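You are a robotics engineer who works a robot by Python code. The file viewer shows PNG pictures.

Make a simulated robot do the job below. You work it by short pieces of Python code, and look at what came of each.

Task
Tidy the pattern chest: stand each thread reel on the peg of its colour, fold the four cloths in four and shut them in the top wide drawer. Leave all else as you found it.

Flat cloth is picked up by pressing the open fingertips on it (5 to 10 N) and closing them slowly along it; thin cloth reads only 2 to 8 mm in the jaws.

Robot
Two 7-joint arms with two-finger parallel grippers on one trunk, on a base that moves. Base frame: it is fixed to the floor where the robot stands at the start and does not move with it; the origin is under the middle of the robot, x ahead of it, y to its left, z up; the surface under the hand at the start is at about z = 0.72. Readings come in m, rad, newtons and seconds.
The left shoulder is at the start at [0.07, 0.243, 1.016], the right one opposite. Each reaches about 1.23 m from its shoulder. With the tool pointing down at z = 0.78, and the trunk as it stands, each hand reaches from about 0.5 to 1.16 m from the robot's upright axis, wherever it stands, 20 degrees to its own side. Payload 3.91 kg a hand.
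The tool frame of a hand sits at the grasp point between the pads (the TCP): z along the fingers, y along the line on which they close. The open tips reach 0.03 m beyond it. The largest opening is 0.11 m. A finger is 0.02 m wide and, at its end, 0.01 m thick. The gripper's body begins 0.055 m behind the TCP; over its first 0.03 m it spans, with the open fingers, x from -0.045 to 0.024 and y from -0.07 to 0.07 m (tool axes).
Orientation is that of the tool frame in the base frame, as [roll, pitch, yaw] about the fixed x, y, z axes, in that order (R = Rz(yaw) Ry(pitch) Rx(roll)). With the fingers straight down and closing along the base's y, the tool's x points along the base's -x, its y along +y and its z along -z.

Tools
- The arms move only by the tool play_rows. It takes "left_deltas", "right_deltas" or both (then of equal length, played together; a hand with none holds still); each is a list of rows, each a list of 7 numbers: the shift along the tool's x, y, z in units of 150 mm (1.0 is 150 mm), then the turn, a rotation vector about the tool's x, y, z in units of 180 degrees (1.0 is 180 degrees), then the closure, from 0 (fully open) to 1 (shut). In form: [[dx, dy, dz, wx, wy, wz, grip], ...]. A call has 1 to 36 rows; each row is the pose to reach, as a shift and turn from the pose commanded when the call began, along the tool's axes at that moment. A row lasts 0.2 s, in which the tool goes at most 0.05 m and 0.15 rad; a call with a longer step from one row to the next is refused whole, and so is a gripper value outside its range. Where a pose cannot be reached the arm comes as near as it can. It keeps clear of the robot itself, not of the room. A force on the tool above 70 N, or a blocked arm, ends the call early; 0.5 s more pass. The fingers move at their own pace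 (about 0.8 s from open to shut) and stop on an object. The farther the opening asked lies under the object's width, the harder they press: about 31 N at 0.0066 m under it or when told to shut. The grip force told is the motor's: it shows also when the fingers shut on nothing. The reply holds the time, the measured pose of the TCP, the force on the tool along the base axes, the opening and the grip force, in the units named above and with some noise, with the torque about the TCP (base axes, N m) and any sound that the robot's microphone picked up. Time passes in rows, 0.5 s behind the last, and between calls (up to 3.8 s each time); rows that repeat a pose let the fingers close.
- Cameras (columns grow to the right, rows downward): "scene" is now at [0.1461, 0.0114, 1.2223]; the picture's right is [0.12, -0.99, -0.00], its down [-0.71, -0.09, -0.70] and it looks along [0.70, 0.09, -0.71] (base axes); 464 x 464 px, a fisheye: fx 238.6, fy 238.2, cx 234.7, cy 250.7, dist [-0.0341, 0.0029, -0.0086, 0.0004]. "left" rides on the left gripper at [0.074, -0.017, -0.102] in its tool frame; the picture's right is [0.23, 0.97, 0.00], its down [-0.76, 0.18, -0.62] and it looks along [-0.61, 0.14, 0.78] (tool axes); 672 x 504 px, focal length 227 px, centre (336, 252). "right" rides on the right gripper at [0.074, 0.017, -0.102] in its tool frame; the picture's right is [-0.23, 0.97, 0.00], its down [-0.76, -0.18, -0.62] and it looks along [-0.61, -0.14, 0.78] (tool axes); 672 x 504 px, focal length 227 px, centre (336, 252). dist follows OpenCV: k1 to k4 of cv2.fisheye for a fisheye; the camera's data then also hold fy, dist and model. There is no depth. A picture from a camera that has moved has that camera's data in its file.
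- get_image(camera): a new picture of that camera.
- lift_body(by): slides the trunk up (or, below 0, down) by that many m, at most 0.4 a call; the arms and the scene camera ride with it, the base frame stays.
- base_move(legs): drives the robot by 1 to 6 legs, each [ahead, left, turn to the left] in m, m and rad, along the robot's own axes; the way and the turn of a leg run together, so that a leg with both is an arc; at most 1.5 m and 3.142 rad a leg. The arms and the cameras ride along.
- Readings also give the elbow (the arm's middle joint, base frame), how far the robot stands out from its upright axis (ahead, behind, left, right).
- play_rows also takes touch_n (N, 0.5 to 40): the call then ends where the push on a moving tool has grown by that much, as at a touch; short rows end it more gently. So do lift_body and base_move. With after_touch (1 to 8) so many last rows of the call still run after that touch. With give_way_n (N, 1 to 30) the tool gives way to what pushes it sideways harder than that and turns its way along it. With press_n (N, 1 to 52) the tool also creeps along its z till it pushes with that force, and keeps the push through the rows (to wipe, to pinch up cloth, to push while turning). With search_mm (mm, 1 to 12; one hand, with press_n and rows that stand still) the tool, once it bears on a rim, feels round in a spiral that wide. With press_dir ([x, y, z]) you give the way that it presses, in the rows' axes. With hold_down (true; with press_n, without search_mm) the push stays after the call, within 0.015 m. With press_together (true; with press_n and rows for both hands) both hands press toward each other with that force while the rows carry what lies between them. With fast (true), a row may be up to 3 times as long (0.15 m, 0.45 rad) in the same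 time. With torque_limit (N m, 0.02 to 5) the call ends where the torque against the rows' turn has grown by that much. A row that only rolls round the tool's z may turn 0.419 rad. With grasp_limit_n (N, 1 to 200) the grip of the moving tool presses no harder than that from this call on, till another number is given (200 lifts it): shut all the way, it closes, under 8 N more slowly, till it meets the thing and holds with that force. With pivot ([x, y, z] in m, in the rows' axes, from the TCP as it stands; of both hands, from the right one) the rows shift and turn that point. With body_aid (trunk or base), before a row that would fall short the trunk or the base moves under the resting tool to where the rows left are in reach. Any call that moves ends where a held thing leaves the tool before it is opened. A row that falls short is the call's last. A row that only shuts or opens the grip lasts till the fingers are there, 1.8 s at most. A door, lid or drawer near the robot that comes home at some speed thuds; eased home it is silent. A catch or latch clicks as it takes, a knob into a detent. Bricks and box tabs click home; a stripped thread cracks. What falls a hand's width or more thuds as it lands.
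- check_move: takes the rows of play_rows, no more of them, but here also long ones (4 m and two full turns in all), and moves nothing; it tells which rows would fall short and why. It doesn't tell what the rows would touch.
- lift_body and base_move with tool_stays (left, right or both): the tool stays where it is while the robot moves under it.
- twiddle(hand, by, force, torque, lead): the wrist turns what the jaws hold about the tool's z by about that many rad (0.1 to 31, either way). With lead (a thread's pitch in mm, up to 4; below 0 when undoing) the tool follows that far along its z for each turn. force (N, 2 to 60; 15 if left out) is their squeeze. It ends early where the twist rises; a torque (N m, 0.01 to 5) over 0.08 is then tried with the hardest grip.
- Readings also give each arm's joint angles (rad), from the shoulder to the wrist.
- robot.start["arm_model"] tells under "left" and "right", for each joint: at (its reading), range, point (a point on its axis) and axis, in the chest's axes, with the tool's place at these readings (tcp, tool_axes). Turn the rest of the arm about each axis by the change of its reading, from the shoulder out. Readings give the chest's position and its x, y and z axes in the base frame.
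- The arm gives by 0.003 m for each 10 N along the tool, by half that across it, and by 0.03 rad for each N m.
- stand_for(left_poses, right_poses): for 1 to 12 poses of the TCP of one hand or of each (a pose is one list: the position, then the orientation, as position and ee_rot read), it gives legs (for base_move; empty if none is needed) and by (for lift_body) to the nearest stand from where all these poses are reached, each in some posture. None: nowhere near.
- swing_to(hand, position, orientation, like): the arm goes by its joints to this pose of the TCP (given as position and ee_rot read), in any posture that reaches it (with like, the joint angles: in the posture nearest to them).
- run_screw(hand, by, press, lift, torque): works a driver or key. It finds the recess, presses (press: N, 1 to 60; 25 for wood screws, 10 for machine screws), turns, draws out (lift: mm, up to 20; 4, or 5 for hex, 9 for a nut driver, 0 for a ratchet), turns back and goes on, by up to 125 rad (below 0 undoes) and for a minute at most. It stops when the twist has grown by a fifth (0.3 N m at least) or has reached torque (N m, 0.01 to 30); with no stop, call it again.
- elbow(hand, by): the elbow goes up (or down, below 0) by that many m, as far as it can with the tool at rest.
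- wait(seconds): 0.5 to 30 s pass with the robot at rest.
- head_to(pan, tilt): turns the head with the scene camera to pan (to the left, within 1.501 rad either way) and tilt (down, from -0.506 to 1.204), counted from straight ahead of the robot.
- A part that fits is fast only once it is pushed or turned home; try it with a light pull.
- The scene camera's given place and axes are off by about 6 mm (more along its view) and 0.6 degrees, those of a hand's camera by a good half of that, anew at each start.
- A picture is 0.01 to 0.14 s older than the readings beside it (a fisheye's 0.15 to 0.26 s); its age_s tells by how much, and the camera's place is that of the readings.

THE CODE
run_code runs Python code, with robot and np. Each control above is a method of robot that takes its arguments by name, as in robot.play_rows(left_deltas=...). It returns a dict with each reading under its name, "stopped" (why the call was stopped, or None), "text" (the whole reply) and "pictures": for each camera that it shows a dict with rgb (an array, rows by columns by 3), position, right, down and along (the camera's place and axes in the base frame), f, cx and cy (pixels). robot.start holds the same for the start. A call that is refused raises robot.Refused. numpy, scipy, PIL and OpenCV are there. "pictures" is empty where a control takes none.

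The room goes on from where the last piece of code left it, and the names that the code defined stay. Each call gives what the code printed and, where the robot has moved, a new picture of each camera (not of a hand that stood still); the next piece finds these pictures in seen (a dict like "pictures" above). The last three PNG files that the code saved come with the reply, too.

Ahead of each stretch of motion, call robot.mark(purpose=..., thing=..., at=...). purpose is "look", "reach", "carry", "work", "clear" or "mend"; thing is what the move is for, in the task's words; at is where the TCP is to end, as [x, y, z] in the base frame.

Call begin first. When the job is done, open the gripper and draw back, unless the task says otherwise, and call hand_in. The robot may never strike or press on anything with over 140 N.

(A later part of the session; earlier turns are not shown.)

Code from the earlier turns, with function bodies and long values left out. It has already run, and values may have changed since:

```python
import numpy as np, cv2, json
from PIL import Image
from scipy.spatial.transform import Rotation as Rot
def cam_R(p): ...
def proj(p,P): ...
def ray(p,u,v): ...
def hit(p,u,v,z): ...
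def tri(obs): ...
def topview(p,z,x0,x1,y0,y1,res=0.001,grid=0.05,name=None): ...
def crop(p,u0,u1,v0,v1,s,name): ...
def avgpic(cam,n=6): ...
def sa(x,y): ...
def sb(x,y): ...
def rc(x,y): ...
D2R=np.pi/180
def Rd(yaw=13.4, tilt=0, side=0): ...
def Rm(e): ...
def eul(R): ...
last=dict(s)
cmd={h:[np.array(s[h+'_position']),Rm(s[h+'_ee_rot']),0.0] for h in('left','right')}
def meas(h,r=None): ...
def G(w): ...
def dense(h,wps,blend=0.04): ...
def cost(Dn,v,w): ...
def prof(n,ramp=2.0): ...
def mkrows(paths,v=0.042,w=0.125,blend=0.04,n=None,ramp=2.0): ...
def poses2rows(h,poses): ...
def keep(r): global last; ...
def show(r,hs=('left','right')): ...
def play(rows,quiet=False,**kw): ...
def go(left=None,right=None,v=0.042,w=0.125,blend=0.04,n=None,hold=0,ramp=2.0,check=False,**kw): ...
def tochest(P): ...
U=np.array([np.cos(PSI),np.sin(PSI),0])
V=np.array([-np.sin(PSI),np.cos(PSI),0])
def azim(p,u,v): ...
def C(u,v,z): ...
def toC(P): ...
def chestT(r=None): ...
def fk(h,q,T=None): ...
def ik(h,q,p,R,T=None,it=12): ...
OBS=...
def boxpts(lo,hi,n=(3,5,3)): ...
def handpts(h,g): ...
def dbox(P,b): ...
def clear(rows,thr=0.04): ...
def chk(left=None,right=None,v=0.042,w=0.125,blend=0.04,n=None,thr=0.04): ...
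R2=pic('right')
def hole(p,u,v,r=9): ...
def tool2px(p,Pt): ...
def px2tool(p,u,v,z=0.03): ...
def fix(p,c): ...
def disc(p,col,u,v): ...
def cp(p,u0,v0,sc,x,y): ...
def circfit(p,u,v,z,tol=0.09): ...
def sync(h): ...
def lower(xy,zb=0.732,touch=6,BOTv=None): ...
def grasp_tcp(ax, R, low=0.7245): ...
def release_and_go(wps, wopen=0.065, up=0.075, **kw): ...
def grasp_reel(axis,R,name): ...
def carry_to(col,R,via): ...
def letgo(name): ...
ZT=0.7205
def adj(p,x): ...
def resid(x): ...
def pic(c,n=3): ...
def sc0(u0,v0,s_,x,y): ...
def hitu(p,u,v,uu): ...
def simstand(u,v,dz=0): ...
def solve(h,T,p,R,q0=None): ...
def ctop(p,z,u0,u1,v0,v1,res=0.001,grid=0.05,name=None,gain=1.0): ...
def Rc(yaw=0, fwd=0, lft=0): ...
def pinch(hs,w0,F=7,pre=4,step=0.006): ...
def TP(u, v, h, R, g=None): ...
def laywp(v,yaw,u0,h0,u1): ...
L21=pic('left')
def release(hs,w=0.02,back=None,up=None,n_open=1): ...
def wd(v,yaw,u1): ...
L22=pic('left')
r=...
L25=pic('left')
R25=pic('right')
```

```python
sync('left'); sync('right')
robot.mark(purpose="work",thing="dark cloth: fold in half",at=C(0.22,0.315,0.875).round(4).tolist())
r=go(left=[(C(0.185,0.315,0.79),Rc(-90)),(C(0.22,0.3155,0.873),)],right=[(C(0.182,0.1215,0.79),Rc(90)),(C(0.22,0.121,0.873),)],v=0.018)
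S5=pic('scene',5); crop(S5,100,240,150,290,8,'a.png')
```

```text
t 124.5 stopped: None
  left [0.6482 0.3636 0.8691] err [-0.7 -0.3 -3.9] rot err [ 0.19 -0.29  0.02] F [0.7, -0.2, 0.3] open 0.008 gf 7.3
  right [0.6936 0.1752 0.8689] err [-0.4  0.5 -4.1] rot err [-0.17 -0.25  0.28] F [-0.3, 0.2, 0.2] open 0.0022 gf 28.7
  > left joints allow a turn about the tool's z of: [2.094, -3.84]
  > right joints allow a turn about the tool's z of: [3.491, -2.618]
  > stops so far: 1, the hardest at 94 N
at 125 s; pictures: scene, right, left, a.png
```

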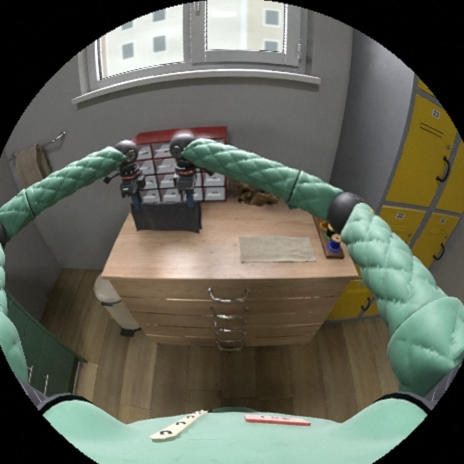

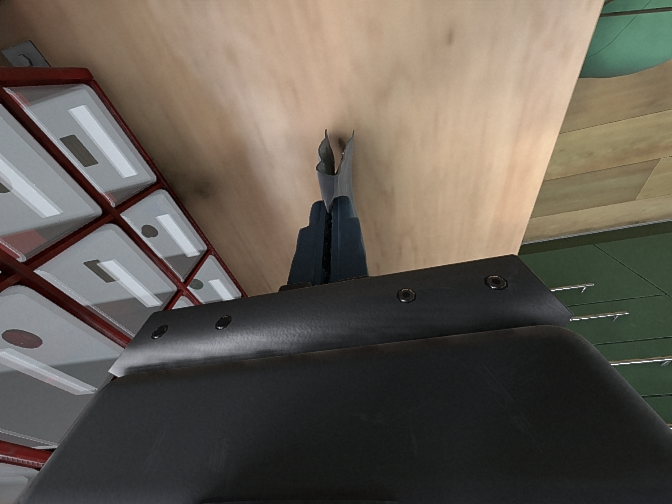

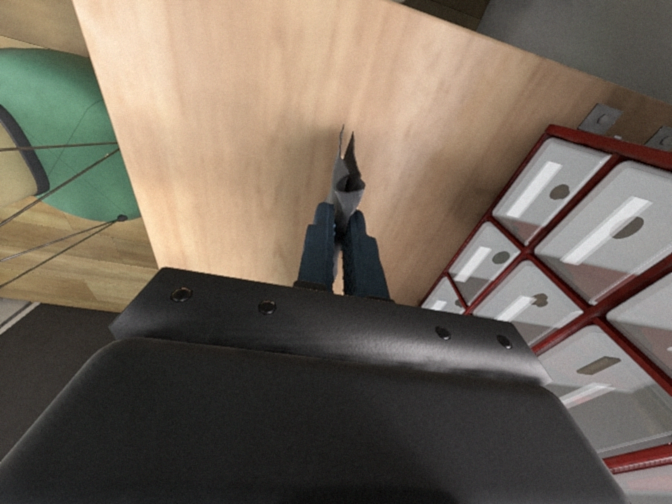

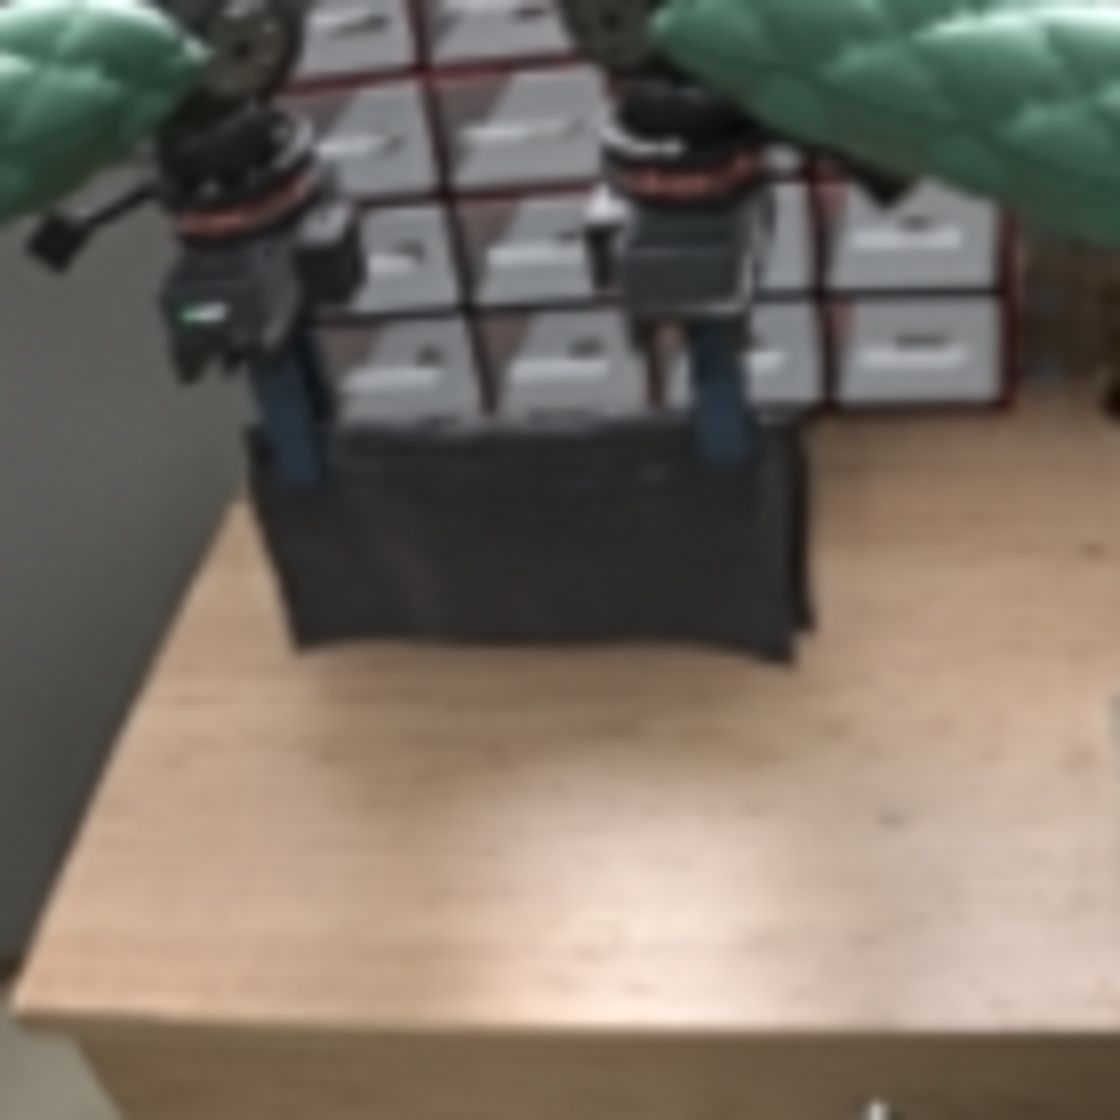

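```python
sync('left'); sync('right')
WL=laywp(0.3155,-90,0.22,0.118,0.075); WR=laywp(0.121,90,0.22,0.118,0.075)
rows=mkrows({'left':WL,'right':WR}); clear(rows,0.04)
t=robot.check_move(left_deltas=rows['left'].tolist(),right_deltas=rows['right'].tolist())['text']; print(t); assert 'every row' in t
robot.mark(purpose="work",thing="dark cloth: fold in half",at=WL[-1][0].round(4).tolist())
r=go(left=WL,right=WR,v=0.017,w=0.07,blend=0.02)
robot.mark(purpose="clear",thing="dark cloth",at=C(0.04,0.315,0.85).round(3).tolist())
release(['left','right'],0.019)
def wd(v,yaw,u1,dv=0): return [TP(u1-0.035,v,0.03,Rc(yaw,40)),TP(u1-0.03,v+dv,0.09,Rc(yaw,22),G(0.035))]
r=go(left=wd(0.3155,-90,0.075),right=wd(0.121,90,0.075,-0.03),v=0.025,blend=0.02)
L26=pic('left'); R26=pic('right')
a=ctop(L26,0.7225,-0.1,0.3,-0.0,0.45,0.0007,gain=1.3); b=ctop(R26,0.7225,-0.1,0.3,0,0.45,0.0007,gain=1.3)
Image.fromarray(np.hstack([a,b])).save('a.png')
```

```text
left end q [ 1.2   1.24 -1.64  2.26  0.51 -1.07 -0.24] elbow [0.02  0.631 1.032]
   right end q [ 1.18  0.28 -1.61  1.98  0.47 -1.66  0.09] elbow [ 0.559 -0.371  0.912]
  close: {('left', 'fing', 'chest'): (0.006, 7), ('right', 'fing', 'chest'): (0.006, 7)}
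every row is in reach
t 129.5 stopped: None
  left [0.4888 0.3257 0.7576] err [-0.3 -0.1  0.1] rot err [-0.05  0.2   0.08] F [0.4, 0.5, 0.1] open 0.0078 gf 6.6
  right [0.5336 0.1377 0.7573] err [-0.6  1.1 -0.2] rot err [ 0.01 -0.03 -0.12] F [0.1, -0.1, -0.2] open 0.0022 gf 28.5
  > left joints allow a turn about the tool's z of: [3.142, -4.887]
  > right joints allow a turn about the tool's z of: [3.316, -4.014]
  > stops so far: 1, the hardest at 94 N
t 132.1 stopped: None
  left [0.4668 0.3204 0.8385] err [-0.9 -0.3  0.2] rot err [ 0.19 -0.29  0.08] F [0.4, 0.4, 0.1] open 0.0339 gf 0.0
  right [0.5197 0.102  0.8381] err [-0.1 -0.3 -0.2] rot err [ 0.19 -0.29  0.11] F [0.2, 0.0, 0.0] open 0.0342 gf 0.1
  > left joints allow a turn about the tool's z of: [2.618, -3.491]
  > right joints allow a turn about the tool's z of: [3.142, -3.316]
  > stops so far: 1, the hardest at 94 N
at 132 s; pictures: scene, right, left, a.png
```

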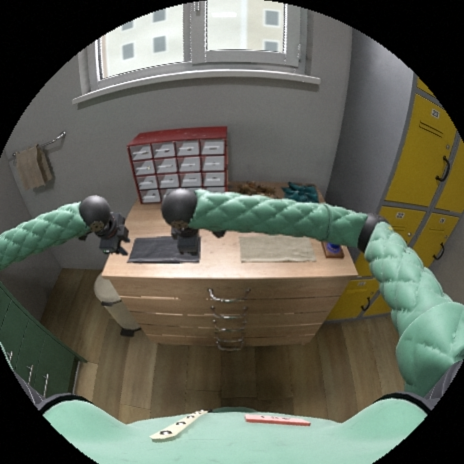

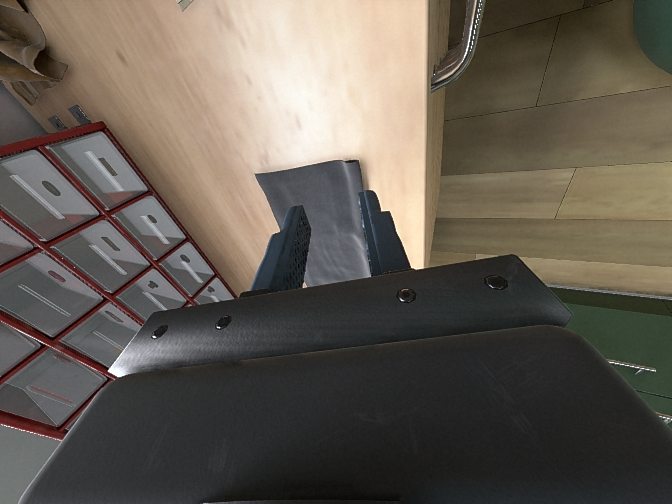

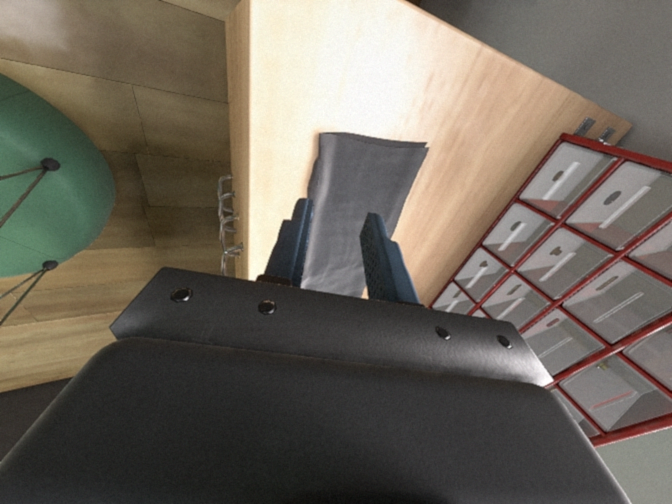

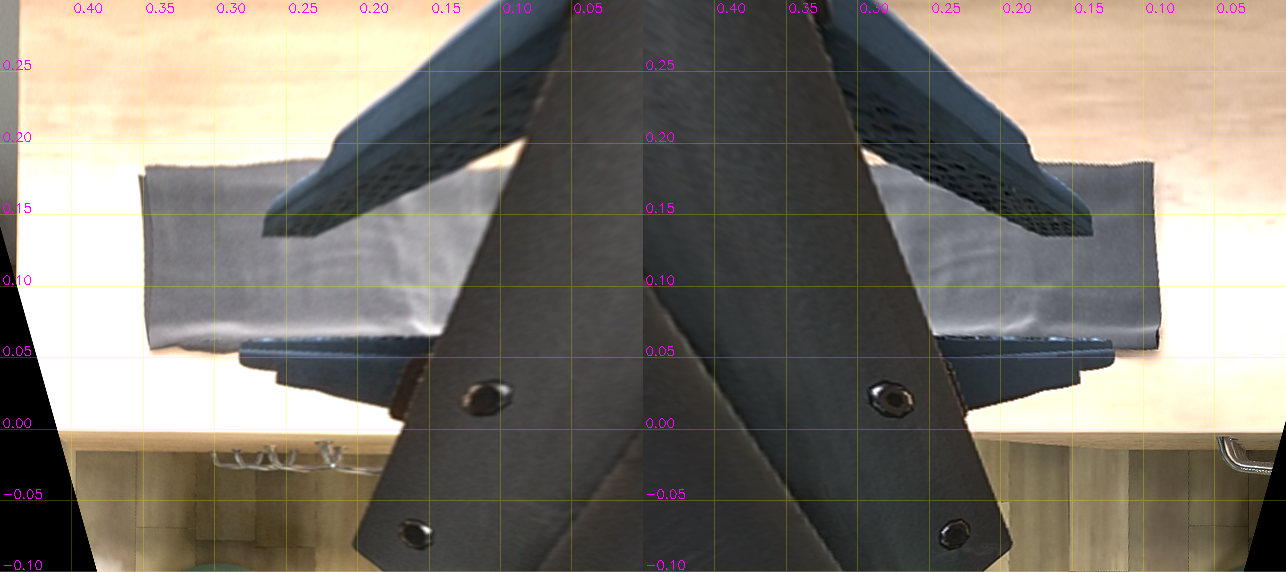

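```python
ims=[]
for z in (0.64,0.655):
    ims.append(np.hstack([ctop(p,z,-0.09,0.03,-0.1,0.1,0.0006,grid=0.02,gain=1.4) for p in (L21,L22,R26,R2)]))
Image.fromarray(np.vstack(ims)).save('a.png')
print(tri([(L21,176,148),(L22,234,143),cp(R2,460,100,6,848,695)]))
print(toC(tri([(L21,176,148),(L22,234,143),cp(R2,460,100,6,848,695)])[0]))
print(toC(tri([(R26,434,82),cp(R2,460,100,6,1203,745),sc0(215,285,12,178,225)])[0]))
```

```text
(array([ 0.52800208, -0.06275259,  0.63690409]), [[-8.0, -0.0], [6.9, 1.8], [2.2, -1.2]])
[ 0.00352427 -0.0715163   0.63690409]
[0.00375084 0.05412952 0.63926296]
at 132 s; pictures: a.png
```

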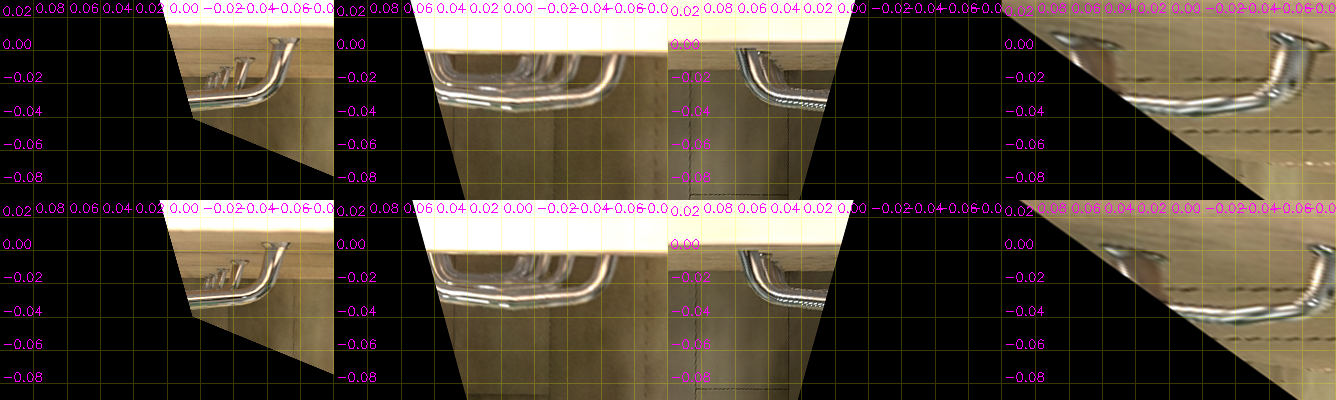

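```python
def pose6(t): return np.r_[t[0],eul(t[1])].round(4).tolist()
RH=Rc(90,32)
def HP(u,R=RH,v=-0.008,z=0.638): return (C(u,v,z)-0.016*R[:,2],R)
print(robot.stand_for(right_poses=[pose6(HP(-0.032)),pose6(HP(-0.2)),pose6(HP(-0.352))])['text'])
def pair(u,v,h,fwd,half=0.04,out=15,yaw=0):
    # two hands back to back on a fold line along v (turned by yaw about the middle)
    Z=Rot.from_euler('z',yaw*D2R).as_matrix(); c=C(u,v,ZT+h); res={}
    for hh,sg in(('left',1),('right',-1)):
        R=Z@Rc(-90*sg,fwd,-out*sg); res[hh]=(c+Z@V*sg*half-0.03*R[:,2],R)
    return res
for vc in (0.225,0.075,-0.075,-0.225):
    ps=[pair(-0.16,vc,-0.105,30),pair(-0.04,vc,0.0,0),pair(-0.04,vc,0.14,0)]
    print(vc,robot.stand_for(left_poses=[pose6(p['left']) for p in ps],right_poses=[pose6(p['right']) for p in ps])['text'])
T=simstand(-0.603,-0.021,0.25)
for vc in (0.225,-0.225):
  for h in('left','right'):
    print(vc,h,*solve(h,T,*pair(-0.16,vc,-0.105,30)[h],q0=np.array(last[h+'_joint angles'])))
print(solve('right',T,*HP(-0.352),q0=np.array(last['right_joint angles'])))
```

```text
legs: []
by: 0.1
0.225 legs: []
by: 0.0
0.075 legs: []
by: 0.1
-0.075 legs: [[-0.15, 0.0, 0.0]]
by: 0.0
-0.225 legs: []
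by: 0.2
0.225 left 0.0 [ 0.7   1.2  -1.79  2.18 -0.06 -0.71  0.11] [-0.39  0.71  1.09] locker 0.896
0.225 right 0.0 [ 0.78  0.23 -1.85  1.9   0.12 -1.35  0.29] [-0.16 -0.35  0.88] locker 0.304
-0.225 left 0.0 [ 0.76  0.32 -1.83  1.96  0.09 -1.34  0.26] [-0.18  0.36  0.88] locker 0.526
-0.225 right 0.0 [ 0.65  1.13 -1.73  2.2  -0.04 -0.8   0.09] [-0.38 -0.74  1.05] locker 0.402
(np.float64(0.0), array([ 0.71,  0.38, -2.14,  2.23, -0.06, -1.82,  0.51]), array([-0.21, -0.44,  0.87]), 'locker', np.float64(0.318))
at 132 s; pictures: scene
```

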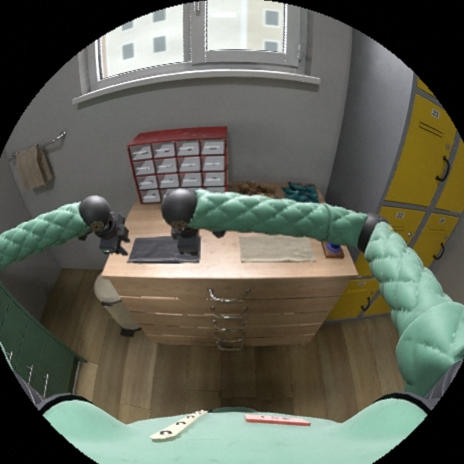

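```python
robot.mark(purpose="reach",thing="top wide drawer's handle",at=HP(-0.032)[0].round(4).tolist())
r=keep(robot.lift_body(by=0.15)); sync('left'); sync('right'); show(r)
OBS['chest']=([-0.004,-0.46,0],[0.6,0.44,0.721])
pre=(HP(-0.032)[0]-0.06*RH[:,2],RH,G(0.03))
WR=[(C(-0.10,0.01,0.86),RH),pre]
chk(right=WR+[HP(-0.032),HP(-0.352)],thr=0.03)
for yw in (-90,90):
  for out in (15,20):
    P=pair(0.121,0.218,0.01,0,0.04,out,yw); P2=pair(0.121,0.218,0.1,0,0.06,out,yw)
    print(yw,out); chk(left=[P2['left'],P['left']],right=[P2['right'],P['right']],thr=0.05)
```

```text
t 134.5 stopped: None
  left [0.4677 0.3212 0.9877] err [0. 0. 0.] rot err [0. 0. 0.] F [0.4, 0.3, 0.3] open 0.0339 gf 0.1
  right [0.5204 0.102  0.9873] err [0. 0. 0.] rot err [0. 0. 0.] F [0.2, -0.7, -0.3] open 0.0342 gf 0.0
  > stops so far: 1, the hardest at 94 N
19 rows: every row is in reach
   right end q [ 0.63  0.43 -2.06  2.24 -0.13 -1.82  0.41] elbow [ 0.377 -0.496  0.844]
  close: {('right', 'fing', 'chest'): (0.017, 9)}
-90 15
17 rows: every row is in reach
   left end q [ 1.28  0.7  -1.75  1.5   1.56 -1.38 -2.34] elbow [0.273 0.51  1.13 ]
   right end q [ 0.78  0.04 -1.25  1.54  0.5  -1.67  1.25] elbow [ 0.43  -0.271  0.884]
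  close: {('left', 'fing', 'chest'): (0.007, 16), ('right', 'fing', 'chest'): (0.007, 16), ('L-R', 'body', 'body'): (0.037, 16)}
-90 20
18 rows: every row is in reach
   left end q [ 1.28  0.68 -1.74  1.44  1.63 -1.45 -2.38] elbow [0.282 0.5   1.124]
   right end q [ 0.77  0.05 -1.27  1.57  0.42 -1.64  1.27] elbow [ 0.427 -0.277  0.879]
  close: {('left', 'fing', 'chest'): (0.006, 17), ('right', 'fing', 'chest'): (0.006, 17)}
90 15
17 rows: every row is in reach
   left end q [ 1.02  0.93 -1.53  1.97  0.85 -1.23  1.17] elbow [0.143 0.569 1.074]
   right end q [ 1.16 -0.04 -1.56  1.03  1.44 -1.51 -2.07] elbow [ 0.522 -0.198  1.049]
  close: {('left', 'fing', 'chest'): (0.007, 16), ('right', 'fing', 'chest'): (0.007, 16), ('L-R', 'body', 'body'): (0.037, 16)}
90 20
18 rows: every row is in reach
   left end q [ 0.99  0.94 -1.53  2.    0.74 -1.2   1.22] elbow [0.132 0.571 1.069]
   right end q [ 1.15 -0.07 -1.53  0.95  1.49 -1.56 -2.12] elbow [ 0.515 -0.185  1.045]
  close: {('left', 'fing', 'chest'): (0.006, 17), ('right', 'fing', 'chest'): (0.006, 17)}
at 134 s; pictures: scene, right, left
```

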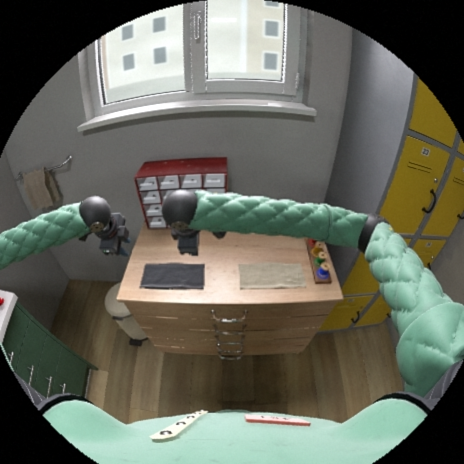

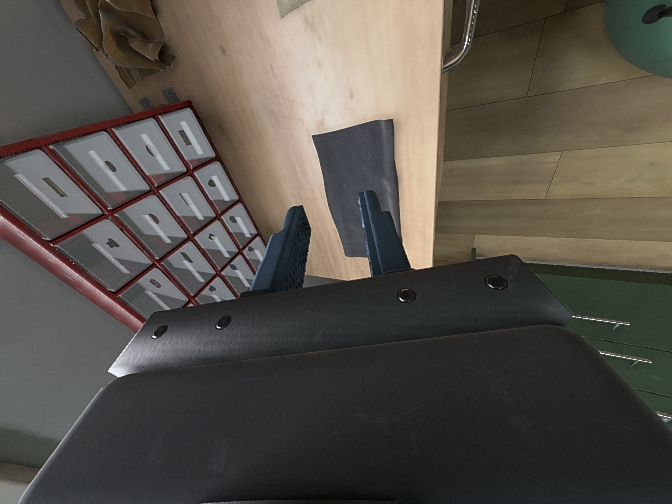

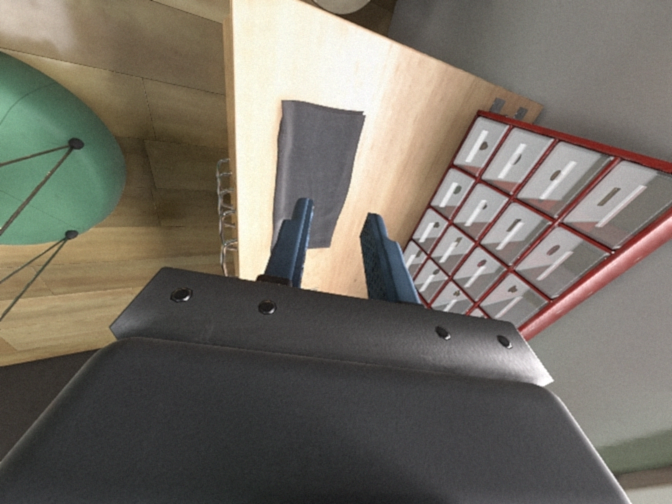

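```python
r=go(right=WR,blend=0.06,ramp=3)
R27=pic('right')
t=proj(R27,np.array([C(-0.032,v,0.638) for v in np.linspace(-0.04,0.03,8)]))
im=cv2.resize(R27['rgb'][60:300,220:460],None,fx=4,fy=4,interpolation=cv2.INTER_CUBIC)
for a,b in t: cv2.circle(im,(int((a-220+.5)*4),int((b-60+.5)*4)),3,(255,0,0),-1)
Image.fromarray(im).save('a.png')
```

```text
t 137.4 stopped: None
  right [ 0.4379 -0.0187  0.7037] err [-1.6 -0.2  1.2] rot err [ 0.02  0.41 -0.18] F [0.0, -0.2, 0.0] open 0.0312 gf 0.1
  > right joints allow a turn about the tool's z of: [4.014, -4.014]
  > stops so far: 1, the hardest at 94 N
at 137 s; pictures: scene, right, a.png
```

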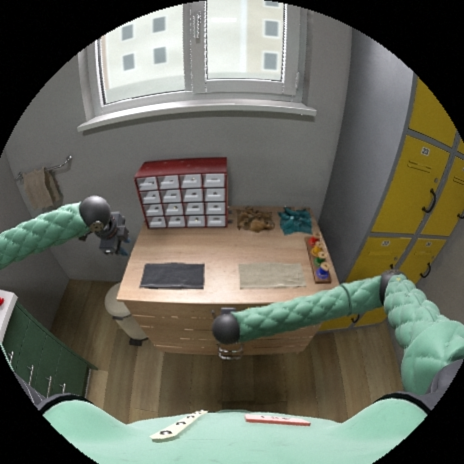

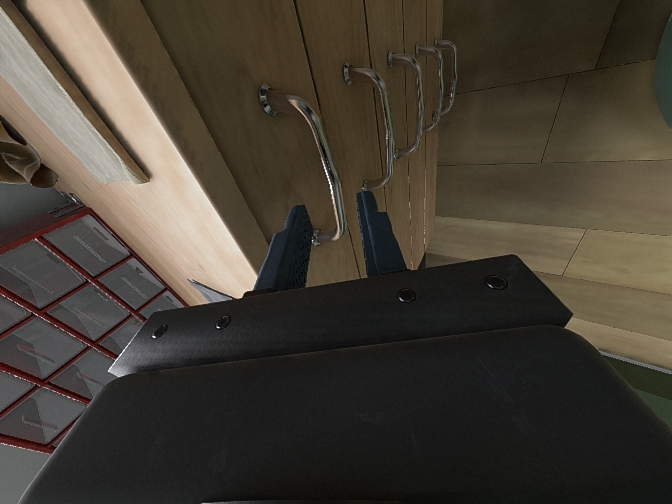

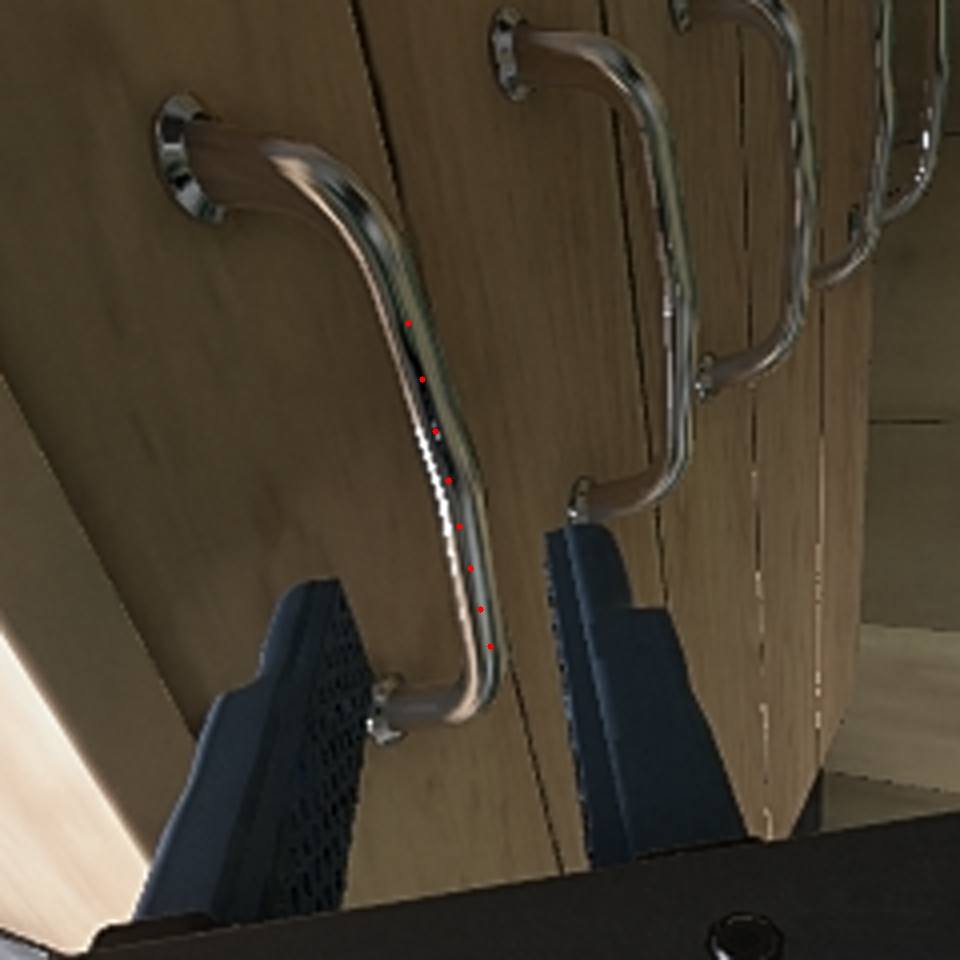

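```python
sync('right')
tg=HP(-0.0325)
r=go(right=[(tg[0]-0.02*RH[:,2],RH,G(0.026)),(tg[0],RH)],v=0.012,touch_n=8)
if not r['stopped']:
    r=play({'right':np.array([np.r_[np.zeros(6),1.0]]*2)})
```

```text
t 140.4 stopped: None
  right [ 0.47   -0.011   0.6519] err [0.  0.3 0.3] rot err [-0.19  0.07 -0.18] F [0.5, -0.4, -0.1] open 0.0253 gf 0.2
  > right joints allow a turn about the tool's z of: [4.189, -3.84]
  > stops so far: 1, the hardest at 94 N
t 141.2 stopped: None
  right [ 0.4697 -0.0108  0.6511] err [-0.3  0.5 -0.5] rot err [ 0.14 -0.09 -0.29] F [-1.0, 1.0, 0.0] open 0.0118 gf 31.0
  > right joints allow a turn about the tool's z of: [4.189, -3.84]
  > stops so far: 1, the hardest at 94 N
at 141 s; pictures: scene, right
```

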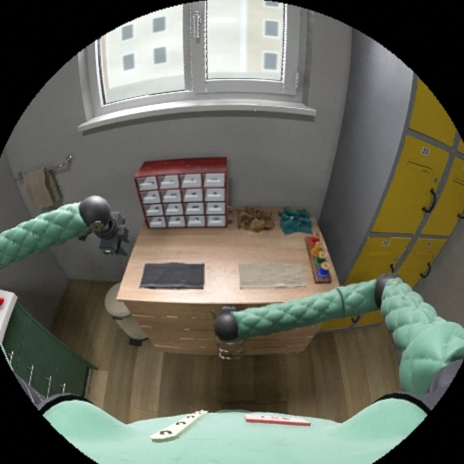

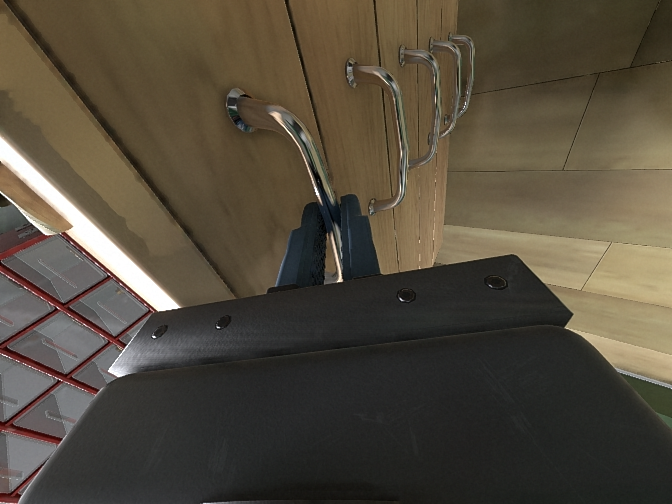

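```python
sync('right'); p0=cmd['right'][0].copy()
robot.mark(purpose="work",thing="top wide drawer: pull open",at=(p0-0.32*U).round(4).tolist())
r=go(right=[(p0-0.22*U,)],v=0.016,ramp=4)
print(toC(meas('right')[0]))
R28=pic('right')
```

```text
t 145.1 stopped: None
  right [ 0.2631 -0.0599  0.6512] err [7.4 1.9 0.1] rot err [ 0.47 -0.77 -0.4 ] F [16.2, 10.0, 0.4] open 0.0118 gf 31.4
  > right joints allow a turn about the tool's z of: [3.84, -4.014]
  > stops so far: 1, the hardest at 94 N
[-0.253505   -0.00735087  0.6512    ]
at 145 s; pictures: scene, right
```

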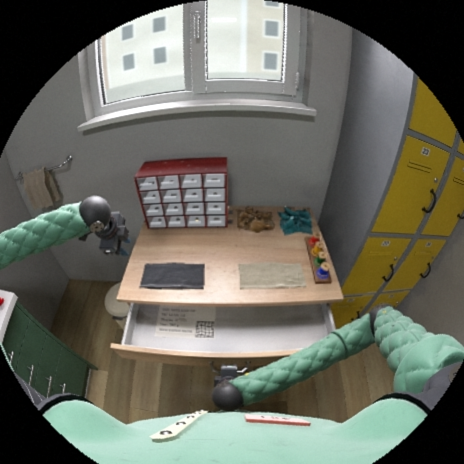

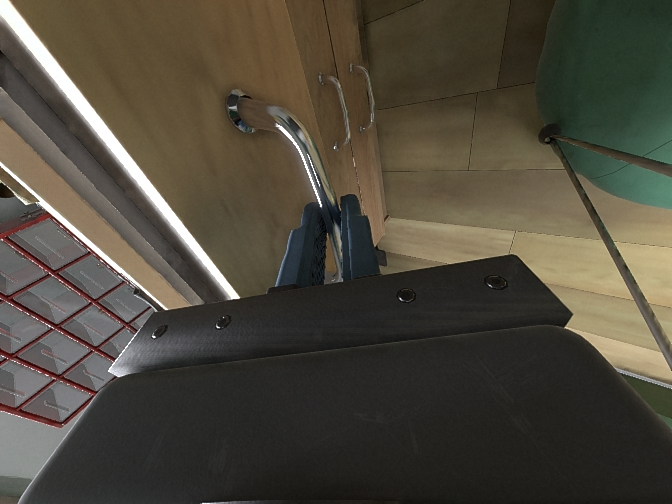

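```python
S6=pic('scene',8); L27=pic('left',4)
_=ctop(S6,0.60,-0.3,0.15,-0.5,0.5,0.0008,name='a.png',gain=1.3)
Image.fromarray(L27['rgb']).resize((1344,1008),Image.BICUBIC).save('b.png')
print(last['text'])
```

```text
time_s: 145.1
left_position: [0.4676, 0.3211, 0.9883]
left_ee_rot: [2.752, -0.003, 1.806]
left_contact_force: [0.3, 0.3, 0.7]
left_wrist_torque: [-0.05, 0.07, 0.0]
left_opening: 0.0339
left_gripper_force: 0.0
left_joint angles: [1.391, 1.255, -1.58, 2.288, 1.051, -1.288, -0.459]
left_elbow: [0.021, 0.632, 1.225]
right_position: [0.2631, -0.0599, 0.6512]
right_ee_rot: [-2.566, 0.007, -1.349]
right_contact_force: [16.2, 10.0, 0.4]
right_wrist_torque: [0.41, -0.25, -0.28]
right_opening: 0.0118
right_gripper_force: 31.4
right_joint angles: [0.737, 0.469, -1.963, 2.192, -0.031, -1.698, 0.358]
right_elbow: [0.418, -0.509, 0.884]
right joints allow a turn about the tool's z of: [3.84, -4.014]
trunk travel left (down, up): [-0.706, 0.234]
robot x, y, heading: [-0.0734, -0.1543, 0.234]
stands out: [0.67, 0.27, 0.83, 0.54]
chest position: [-0.0619, -0.1489, 1.2611]
chest axes: [[0.973, 0.2305, -0.0079], [-0.2306, 0.9731, -0.0031], [0.0069, 0.0048, 1.0]]
head pan, tilt: [0.0, 0.798]
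stops so far: 1, the hardest at 94 N
at 145 s; pictures: a.png, b.png
```

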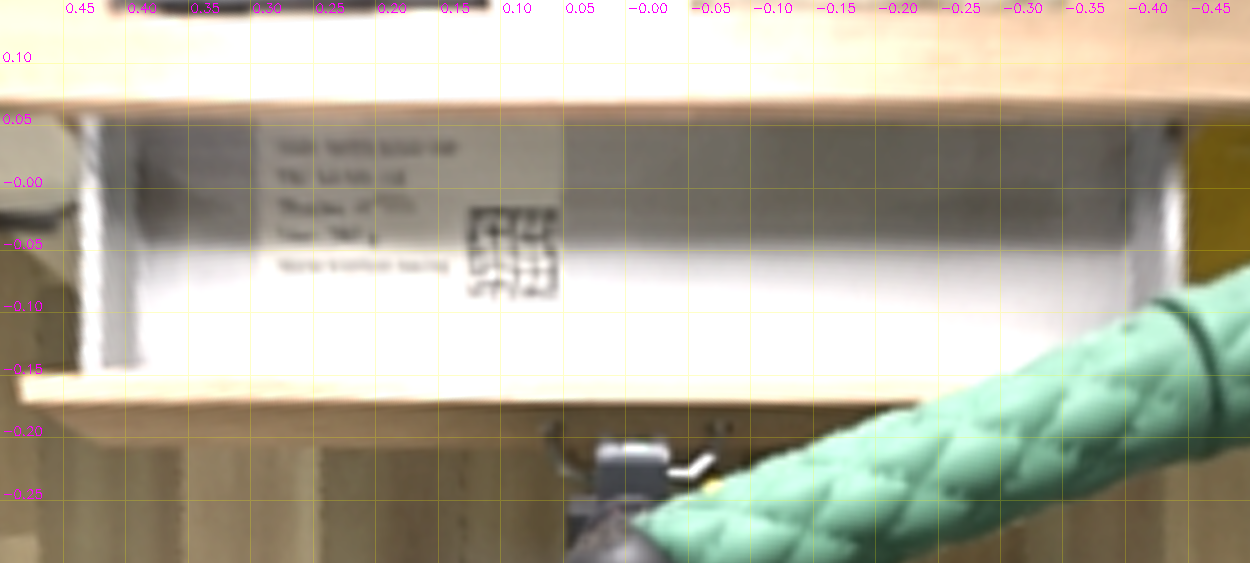

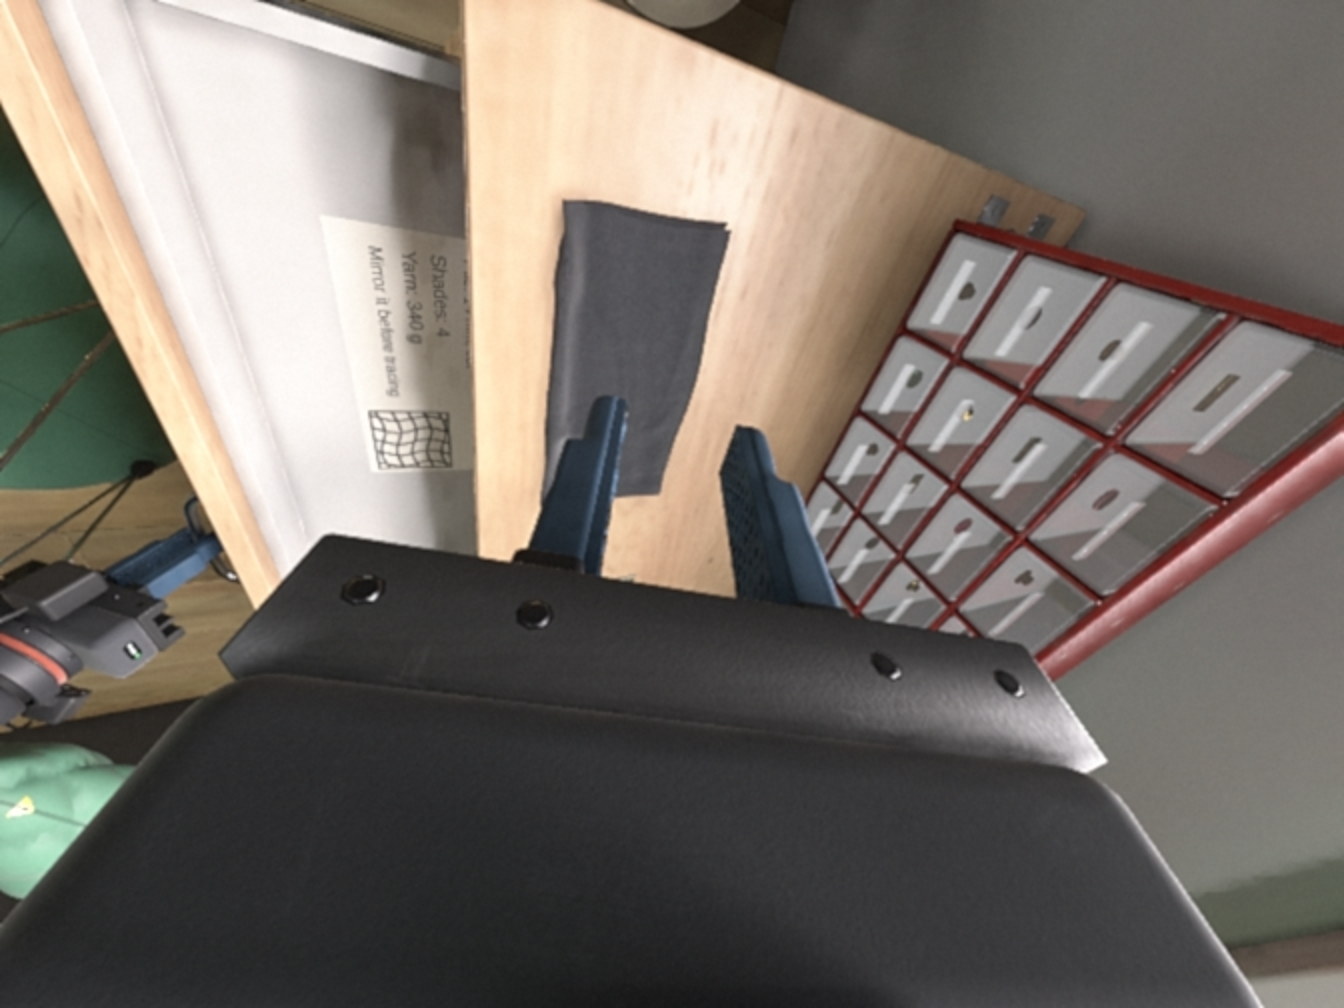

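```python
p1=cmd['right'][0].copy()
r=go(right=[(p1-0.105*U+0.002*V,)],v=0.005,ramp=1,touch_n=14)
print(toC(meas('right')[0]))
```

```text
t 150.1 stopped: None
  right [ 0.1602 -0.0842  0.6513] err [ 7.1 -0.   0.2] rot err [ 0.25 -0.83 -0.52] F [18.0, 4.2, 1.5] open 0.0118 gf 31.0
  > right joints allow a turn about the tool's z of: [3.665, -4.014]
  > stops so far: 1, the hardest at 94 N
[-0.35923511 -0.00714246  0.6513    ]
at 150 s; pictures: scene, right
```

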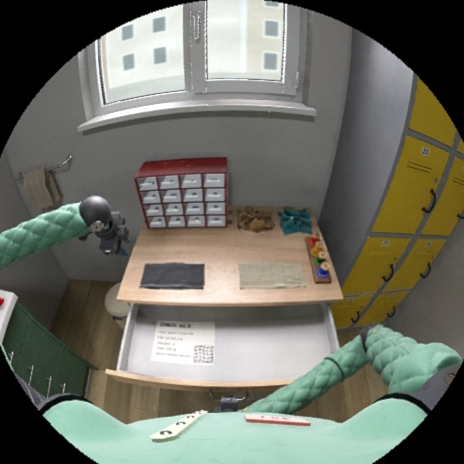

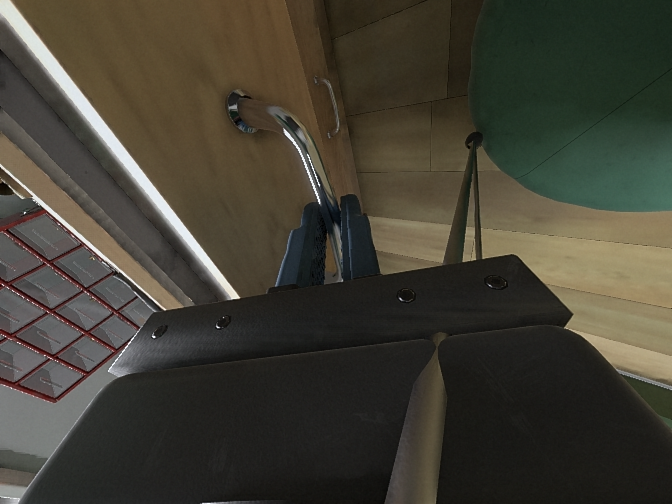

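```python
S7=pic('scene',8); L28=pic('left',4)
crop(S7,100,350,290,400,5,'a.png'); crop(L28,0,260,0,330,4,'b.png')
print(last['text'][-420:])
```

```text
bow: [0.371, -0.497, 0.84]
right joints allow a turn about the tool's z of: [3.665, -4.014]
trunk travel left (down, up): [-0.706, 0.234]
robot x, y, heading: [-0.0734, -0.1543, 0.234]
stands out: [0.67, 0.27, 0.83, 0.52]
chest position: [-0.0626, -0.1495, 1.2611]
chest axes: [[0.973, 0.2305, -0.0072], [-0.2306, 0.9731, -0.0028], [0.0063, 0.0044, 1.0]]
head pan, tilt: [0.0, 0.798]
stops so far: 1, the hardest at 94 N
at 150 s; pictures: a.png, b.png
```

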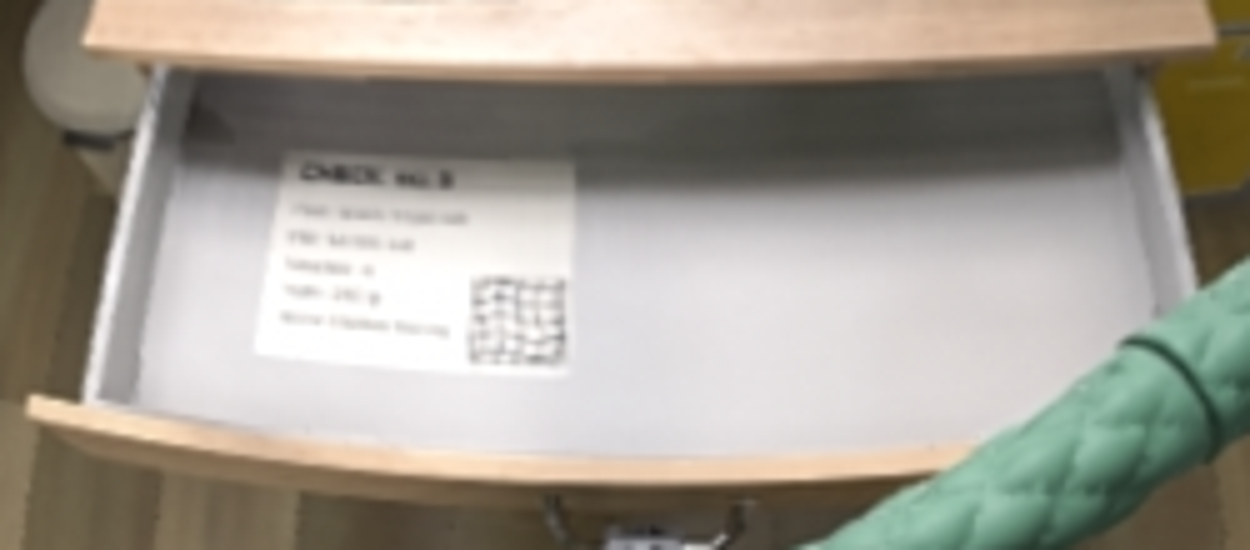

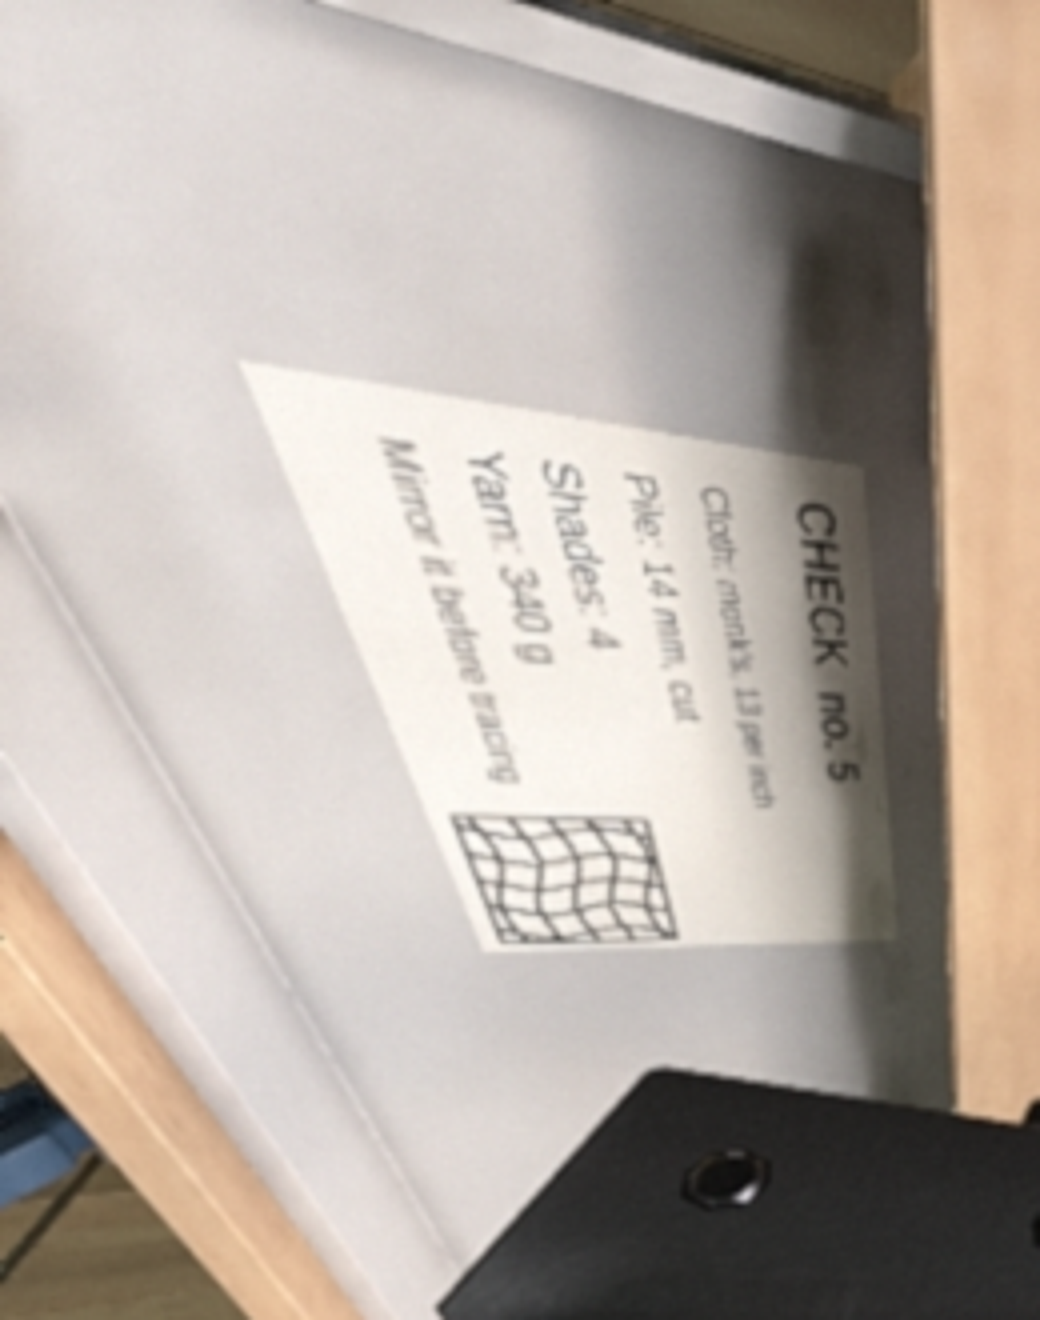

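```python
def s7(x,y): return cp(S7,100,290,5,x,y)
def l28(x,y): return cp(L28,0,0,4,x,y)
for a,b in [((253,352),(241,360)),((570,378),(484,952)),((286,152),(863,468)),((577,163),(897,940))]:
    X,e=tri([s7(*a),l28(*b)]); print(toC(X).round(4),e)
# same corner before/after the last 0.1057 m of pull
for z in (0.59,0.60,0.61): print(z,(toC(hit(L27,320/2,215/2,z))-toC(hit(*l28(241,360),z))).round(4),(toC(hit(L27,371/2,471/2,z))-toC(hit(*l28(484,952),z))).round(4))
def hu(o,uu): return toC(hitu(*o,uu)).round(4)
print('front top outer',hu(s7(640,484),-0.314),hu(l28(0,1000),-0.314),hu(l28(270,1320),-0.314))
for z in (0.68,0.69): print(z,'front inner',toC(hit(*s7(640,457),z)).round(3),toC(hit(*l28(0,830),z)).round(3))
for z in (0.6,): print('floor',toC(hit(*s7(135,400),z)).round(3),toC(hit(*s7(1150,300),z)).round(3),toC(hit(*l28(0,505),z)).round(3))
for z in (0.65,0.66,0.67): print('side rim',z,toC(hit(*s7(100,400),z)).round(3),toC(hit(*l28(600,85),z)).round(3),toC(hit(*s7(1185,250),z)).round(3),'inner front rim',toC(hit(*l28(0,752),z)).round(3))
```

```text
[-0.2046  0.2903  0.6094] [[-0.0, -0.0], [-0.0, 0.0]]
[-0.208   0.0484  0.6078] [[-0.1, 0.1], [0.3, 0.2]]
[-0.0259  0.2889  0.609 ] [[0.2, -0.2], [-0.5, -0.5]]
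[-0.0275  0.0484  0.6096] [[-0.1, 0.1], [0.3, 0.2]]
0.59 [ 0.1099 -0.0019  0.    ] [ 1.105e-01 -1.000e-04  0.000e+00]
0.6 [ 0.1077 -0.0018 -0.    ] [ 1.082e-01 -1.000e-04  0.000e+00]
0.61 [ 0.1054 -0.0018  0.    ] [ 1.059e-01 -1.000e-04  0.000e+00]
front top outer [-0.314  -0.0059  0.735 ] [-0.314   0.0888  0.6819] [-0.314  -0.11    0.6851]
0.68 front inner [-0.284 -0.005  0.68 ] [-0.285  0.156  0.68 ]
0.69 front inner [-0.287 -0.005  0.69 ] [-0.279  0.162  0.69 ]
floor [-0.256  0.387  0.6  ] [-0.169 -0.402  0.6  ] [-0.285  0.233  0.6  ]
side rim 0.65 [-0.273  0.392  0.65 ] [-0.085  0.386  0.65 ] [-0.148 -0.418  0.65 ] inner front rim [-0.292  0.169  0.65 ]
side rim 0.66 [-0.275  0.387  0.66 ] [-0.083  0.386  0.66 ] [-0.151 -0.413  0.66 ] inner front rim [-0.286  0.174  0.66 ]
side rim 0.67 [-0.277  0.382  0.67 ] [-0.082  0.386  0.67 ] [-0.155 -0.408  0.67 ] inner front rim [-0.28   0.179  0.67 ]
at 150 s; pictures: none, as the robot has not moved
```

```python
ZD=0.609
OBS['dfront']=([-0.316,-0.445,0.59],[-0.29,0.425,0.687]); OBS['dinner']=([-0.29,-0.42,0.6],[-0.278,0.405,0.662])
OBS['dleft']=([-0.3,0.383,0.6],[0,0.41,0.662]); OBS['dright']=([-0.3,-0.425,0.6],[0,-0.398,0.662]); OBS['dfloor']=([-0.3,-0.42,0.59],[0.0,0.4,ZD])
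OBS['chest']=([-0.004,-0.46,0.685],[0.6,0.44,0.721])
_=ctop(L28,0.7225,0.0,0.25,0.05,0.4,0.0004,grid=0.02,name='a.png',gain=1.5)
sync('right'); sync('left'); p=cmd['right'][0].copy(); cmd['right'][2]=G(0.033)
P=pair(0.121,0.219,0.012,0,0.038,14,-90); P2=pair(0.121,0.219,0.08,0,0.05,14,-90)
up=-(np.sin(15*D2R)*U+np.array([0,0,-np.cos(15*D2R)]))
WR=[(p+up*0.035,),(p+[0,0,0.13]+0.02*U,Rc(85,20)),(C(-0.08,0.16,0.85),),P2['right']+(G(0.05),),P['right']]
WL=[(C(0.18,0.25,0.90),),P2['left']+(G(0.05),),P['left']]
chk(left=WL,right=WR,thr=0.035,blend=0.03)
cmd['right'][2]=1.0
```

```text
26 rows: every row is in reach
   left end q [ 1.3   0.71 -1.77  1.52  1.56 -1.36 -2.33] elbow [0.27  0.512 1.137]
   right end q [ 0.62 -0.04 -1.04  1.53  0.31 -1.74  1.07] elbow [ 0.363 -0.247  0.836]
  close: {('left', 'fing', 'chest'): (0.009, 25), ('right', 'fing', 'chest'): (0.009, 25), ('right', 'fing', 'dfront'): (0.005, 0), ('right', 'fing', 'dinner'): (0.031, 0), ('L-R', 'body', 'body'): (0.03, 25)}
at 150 s; pictures: scene, a.png
```

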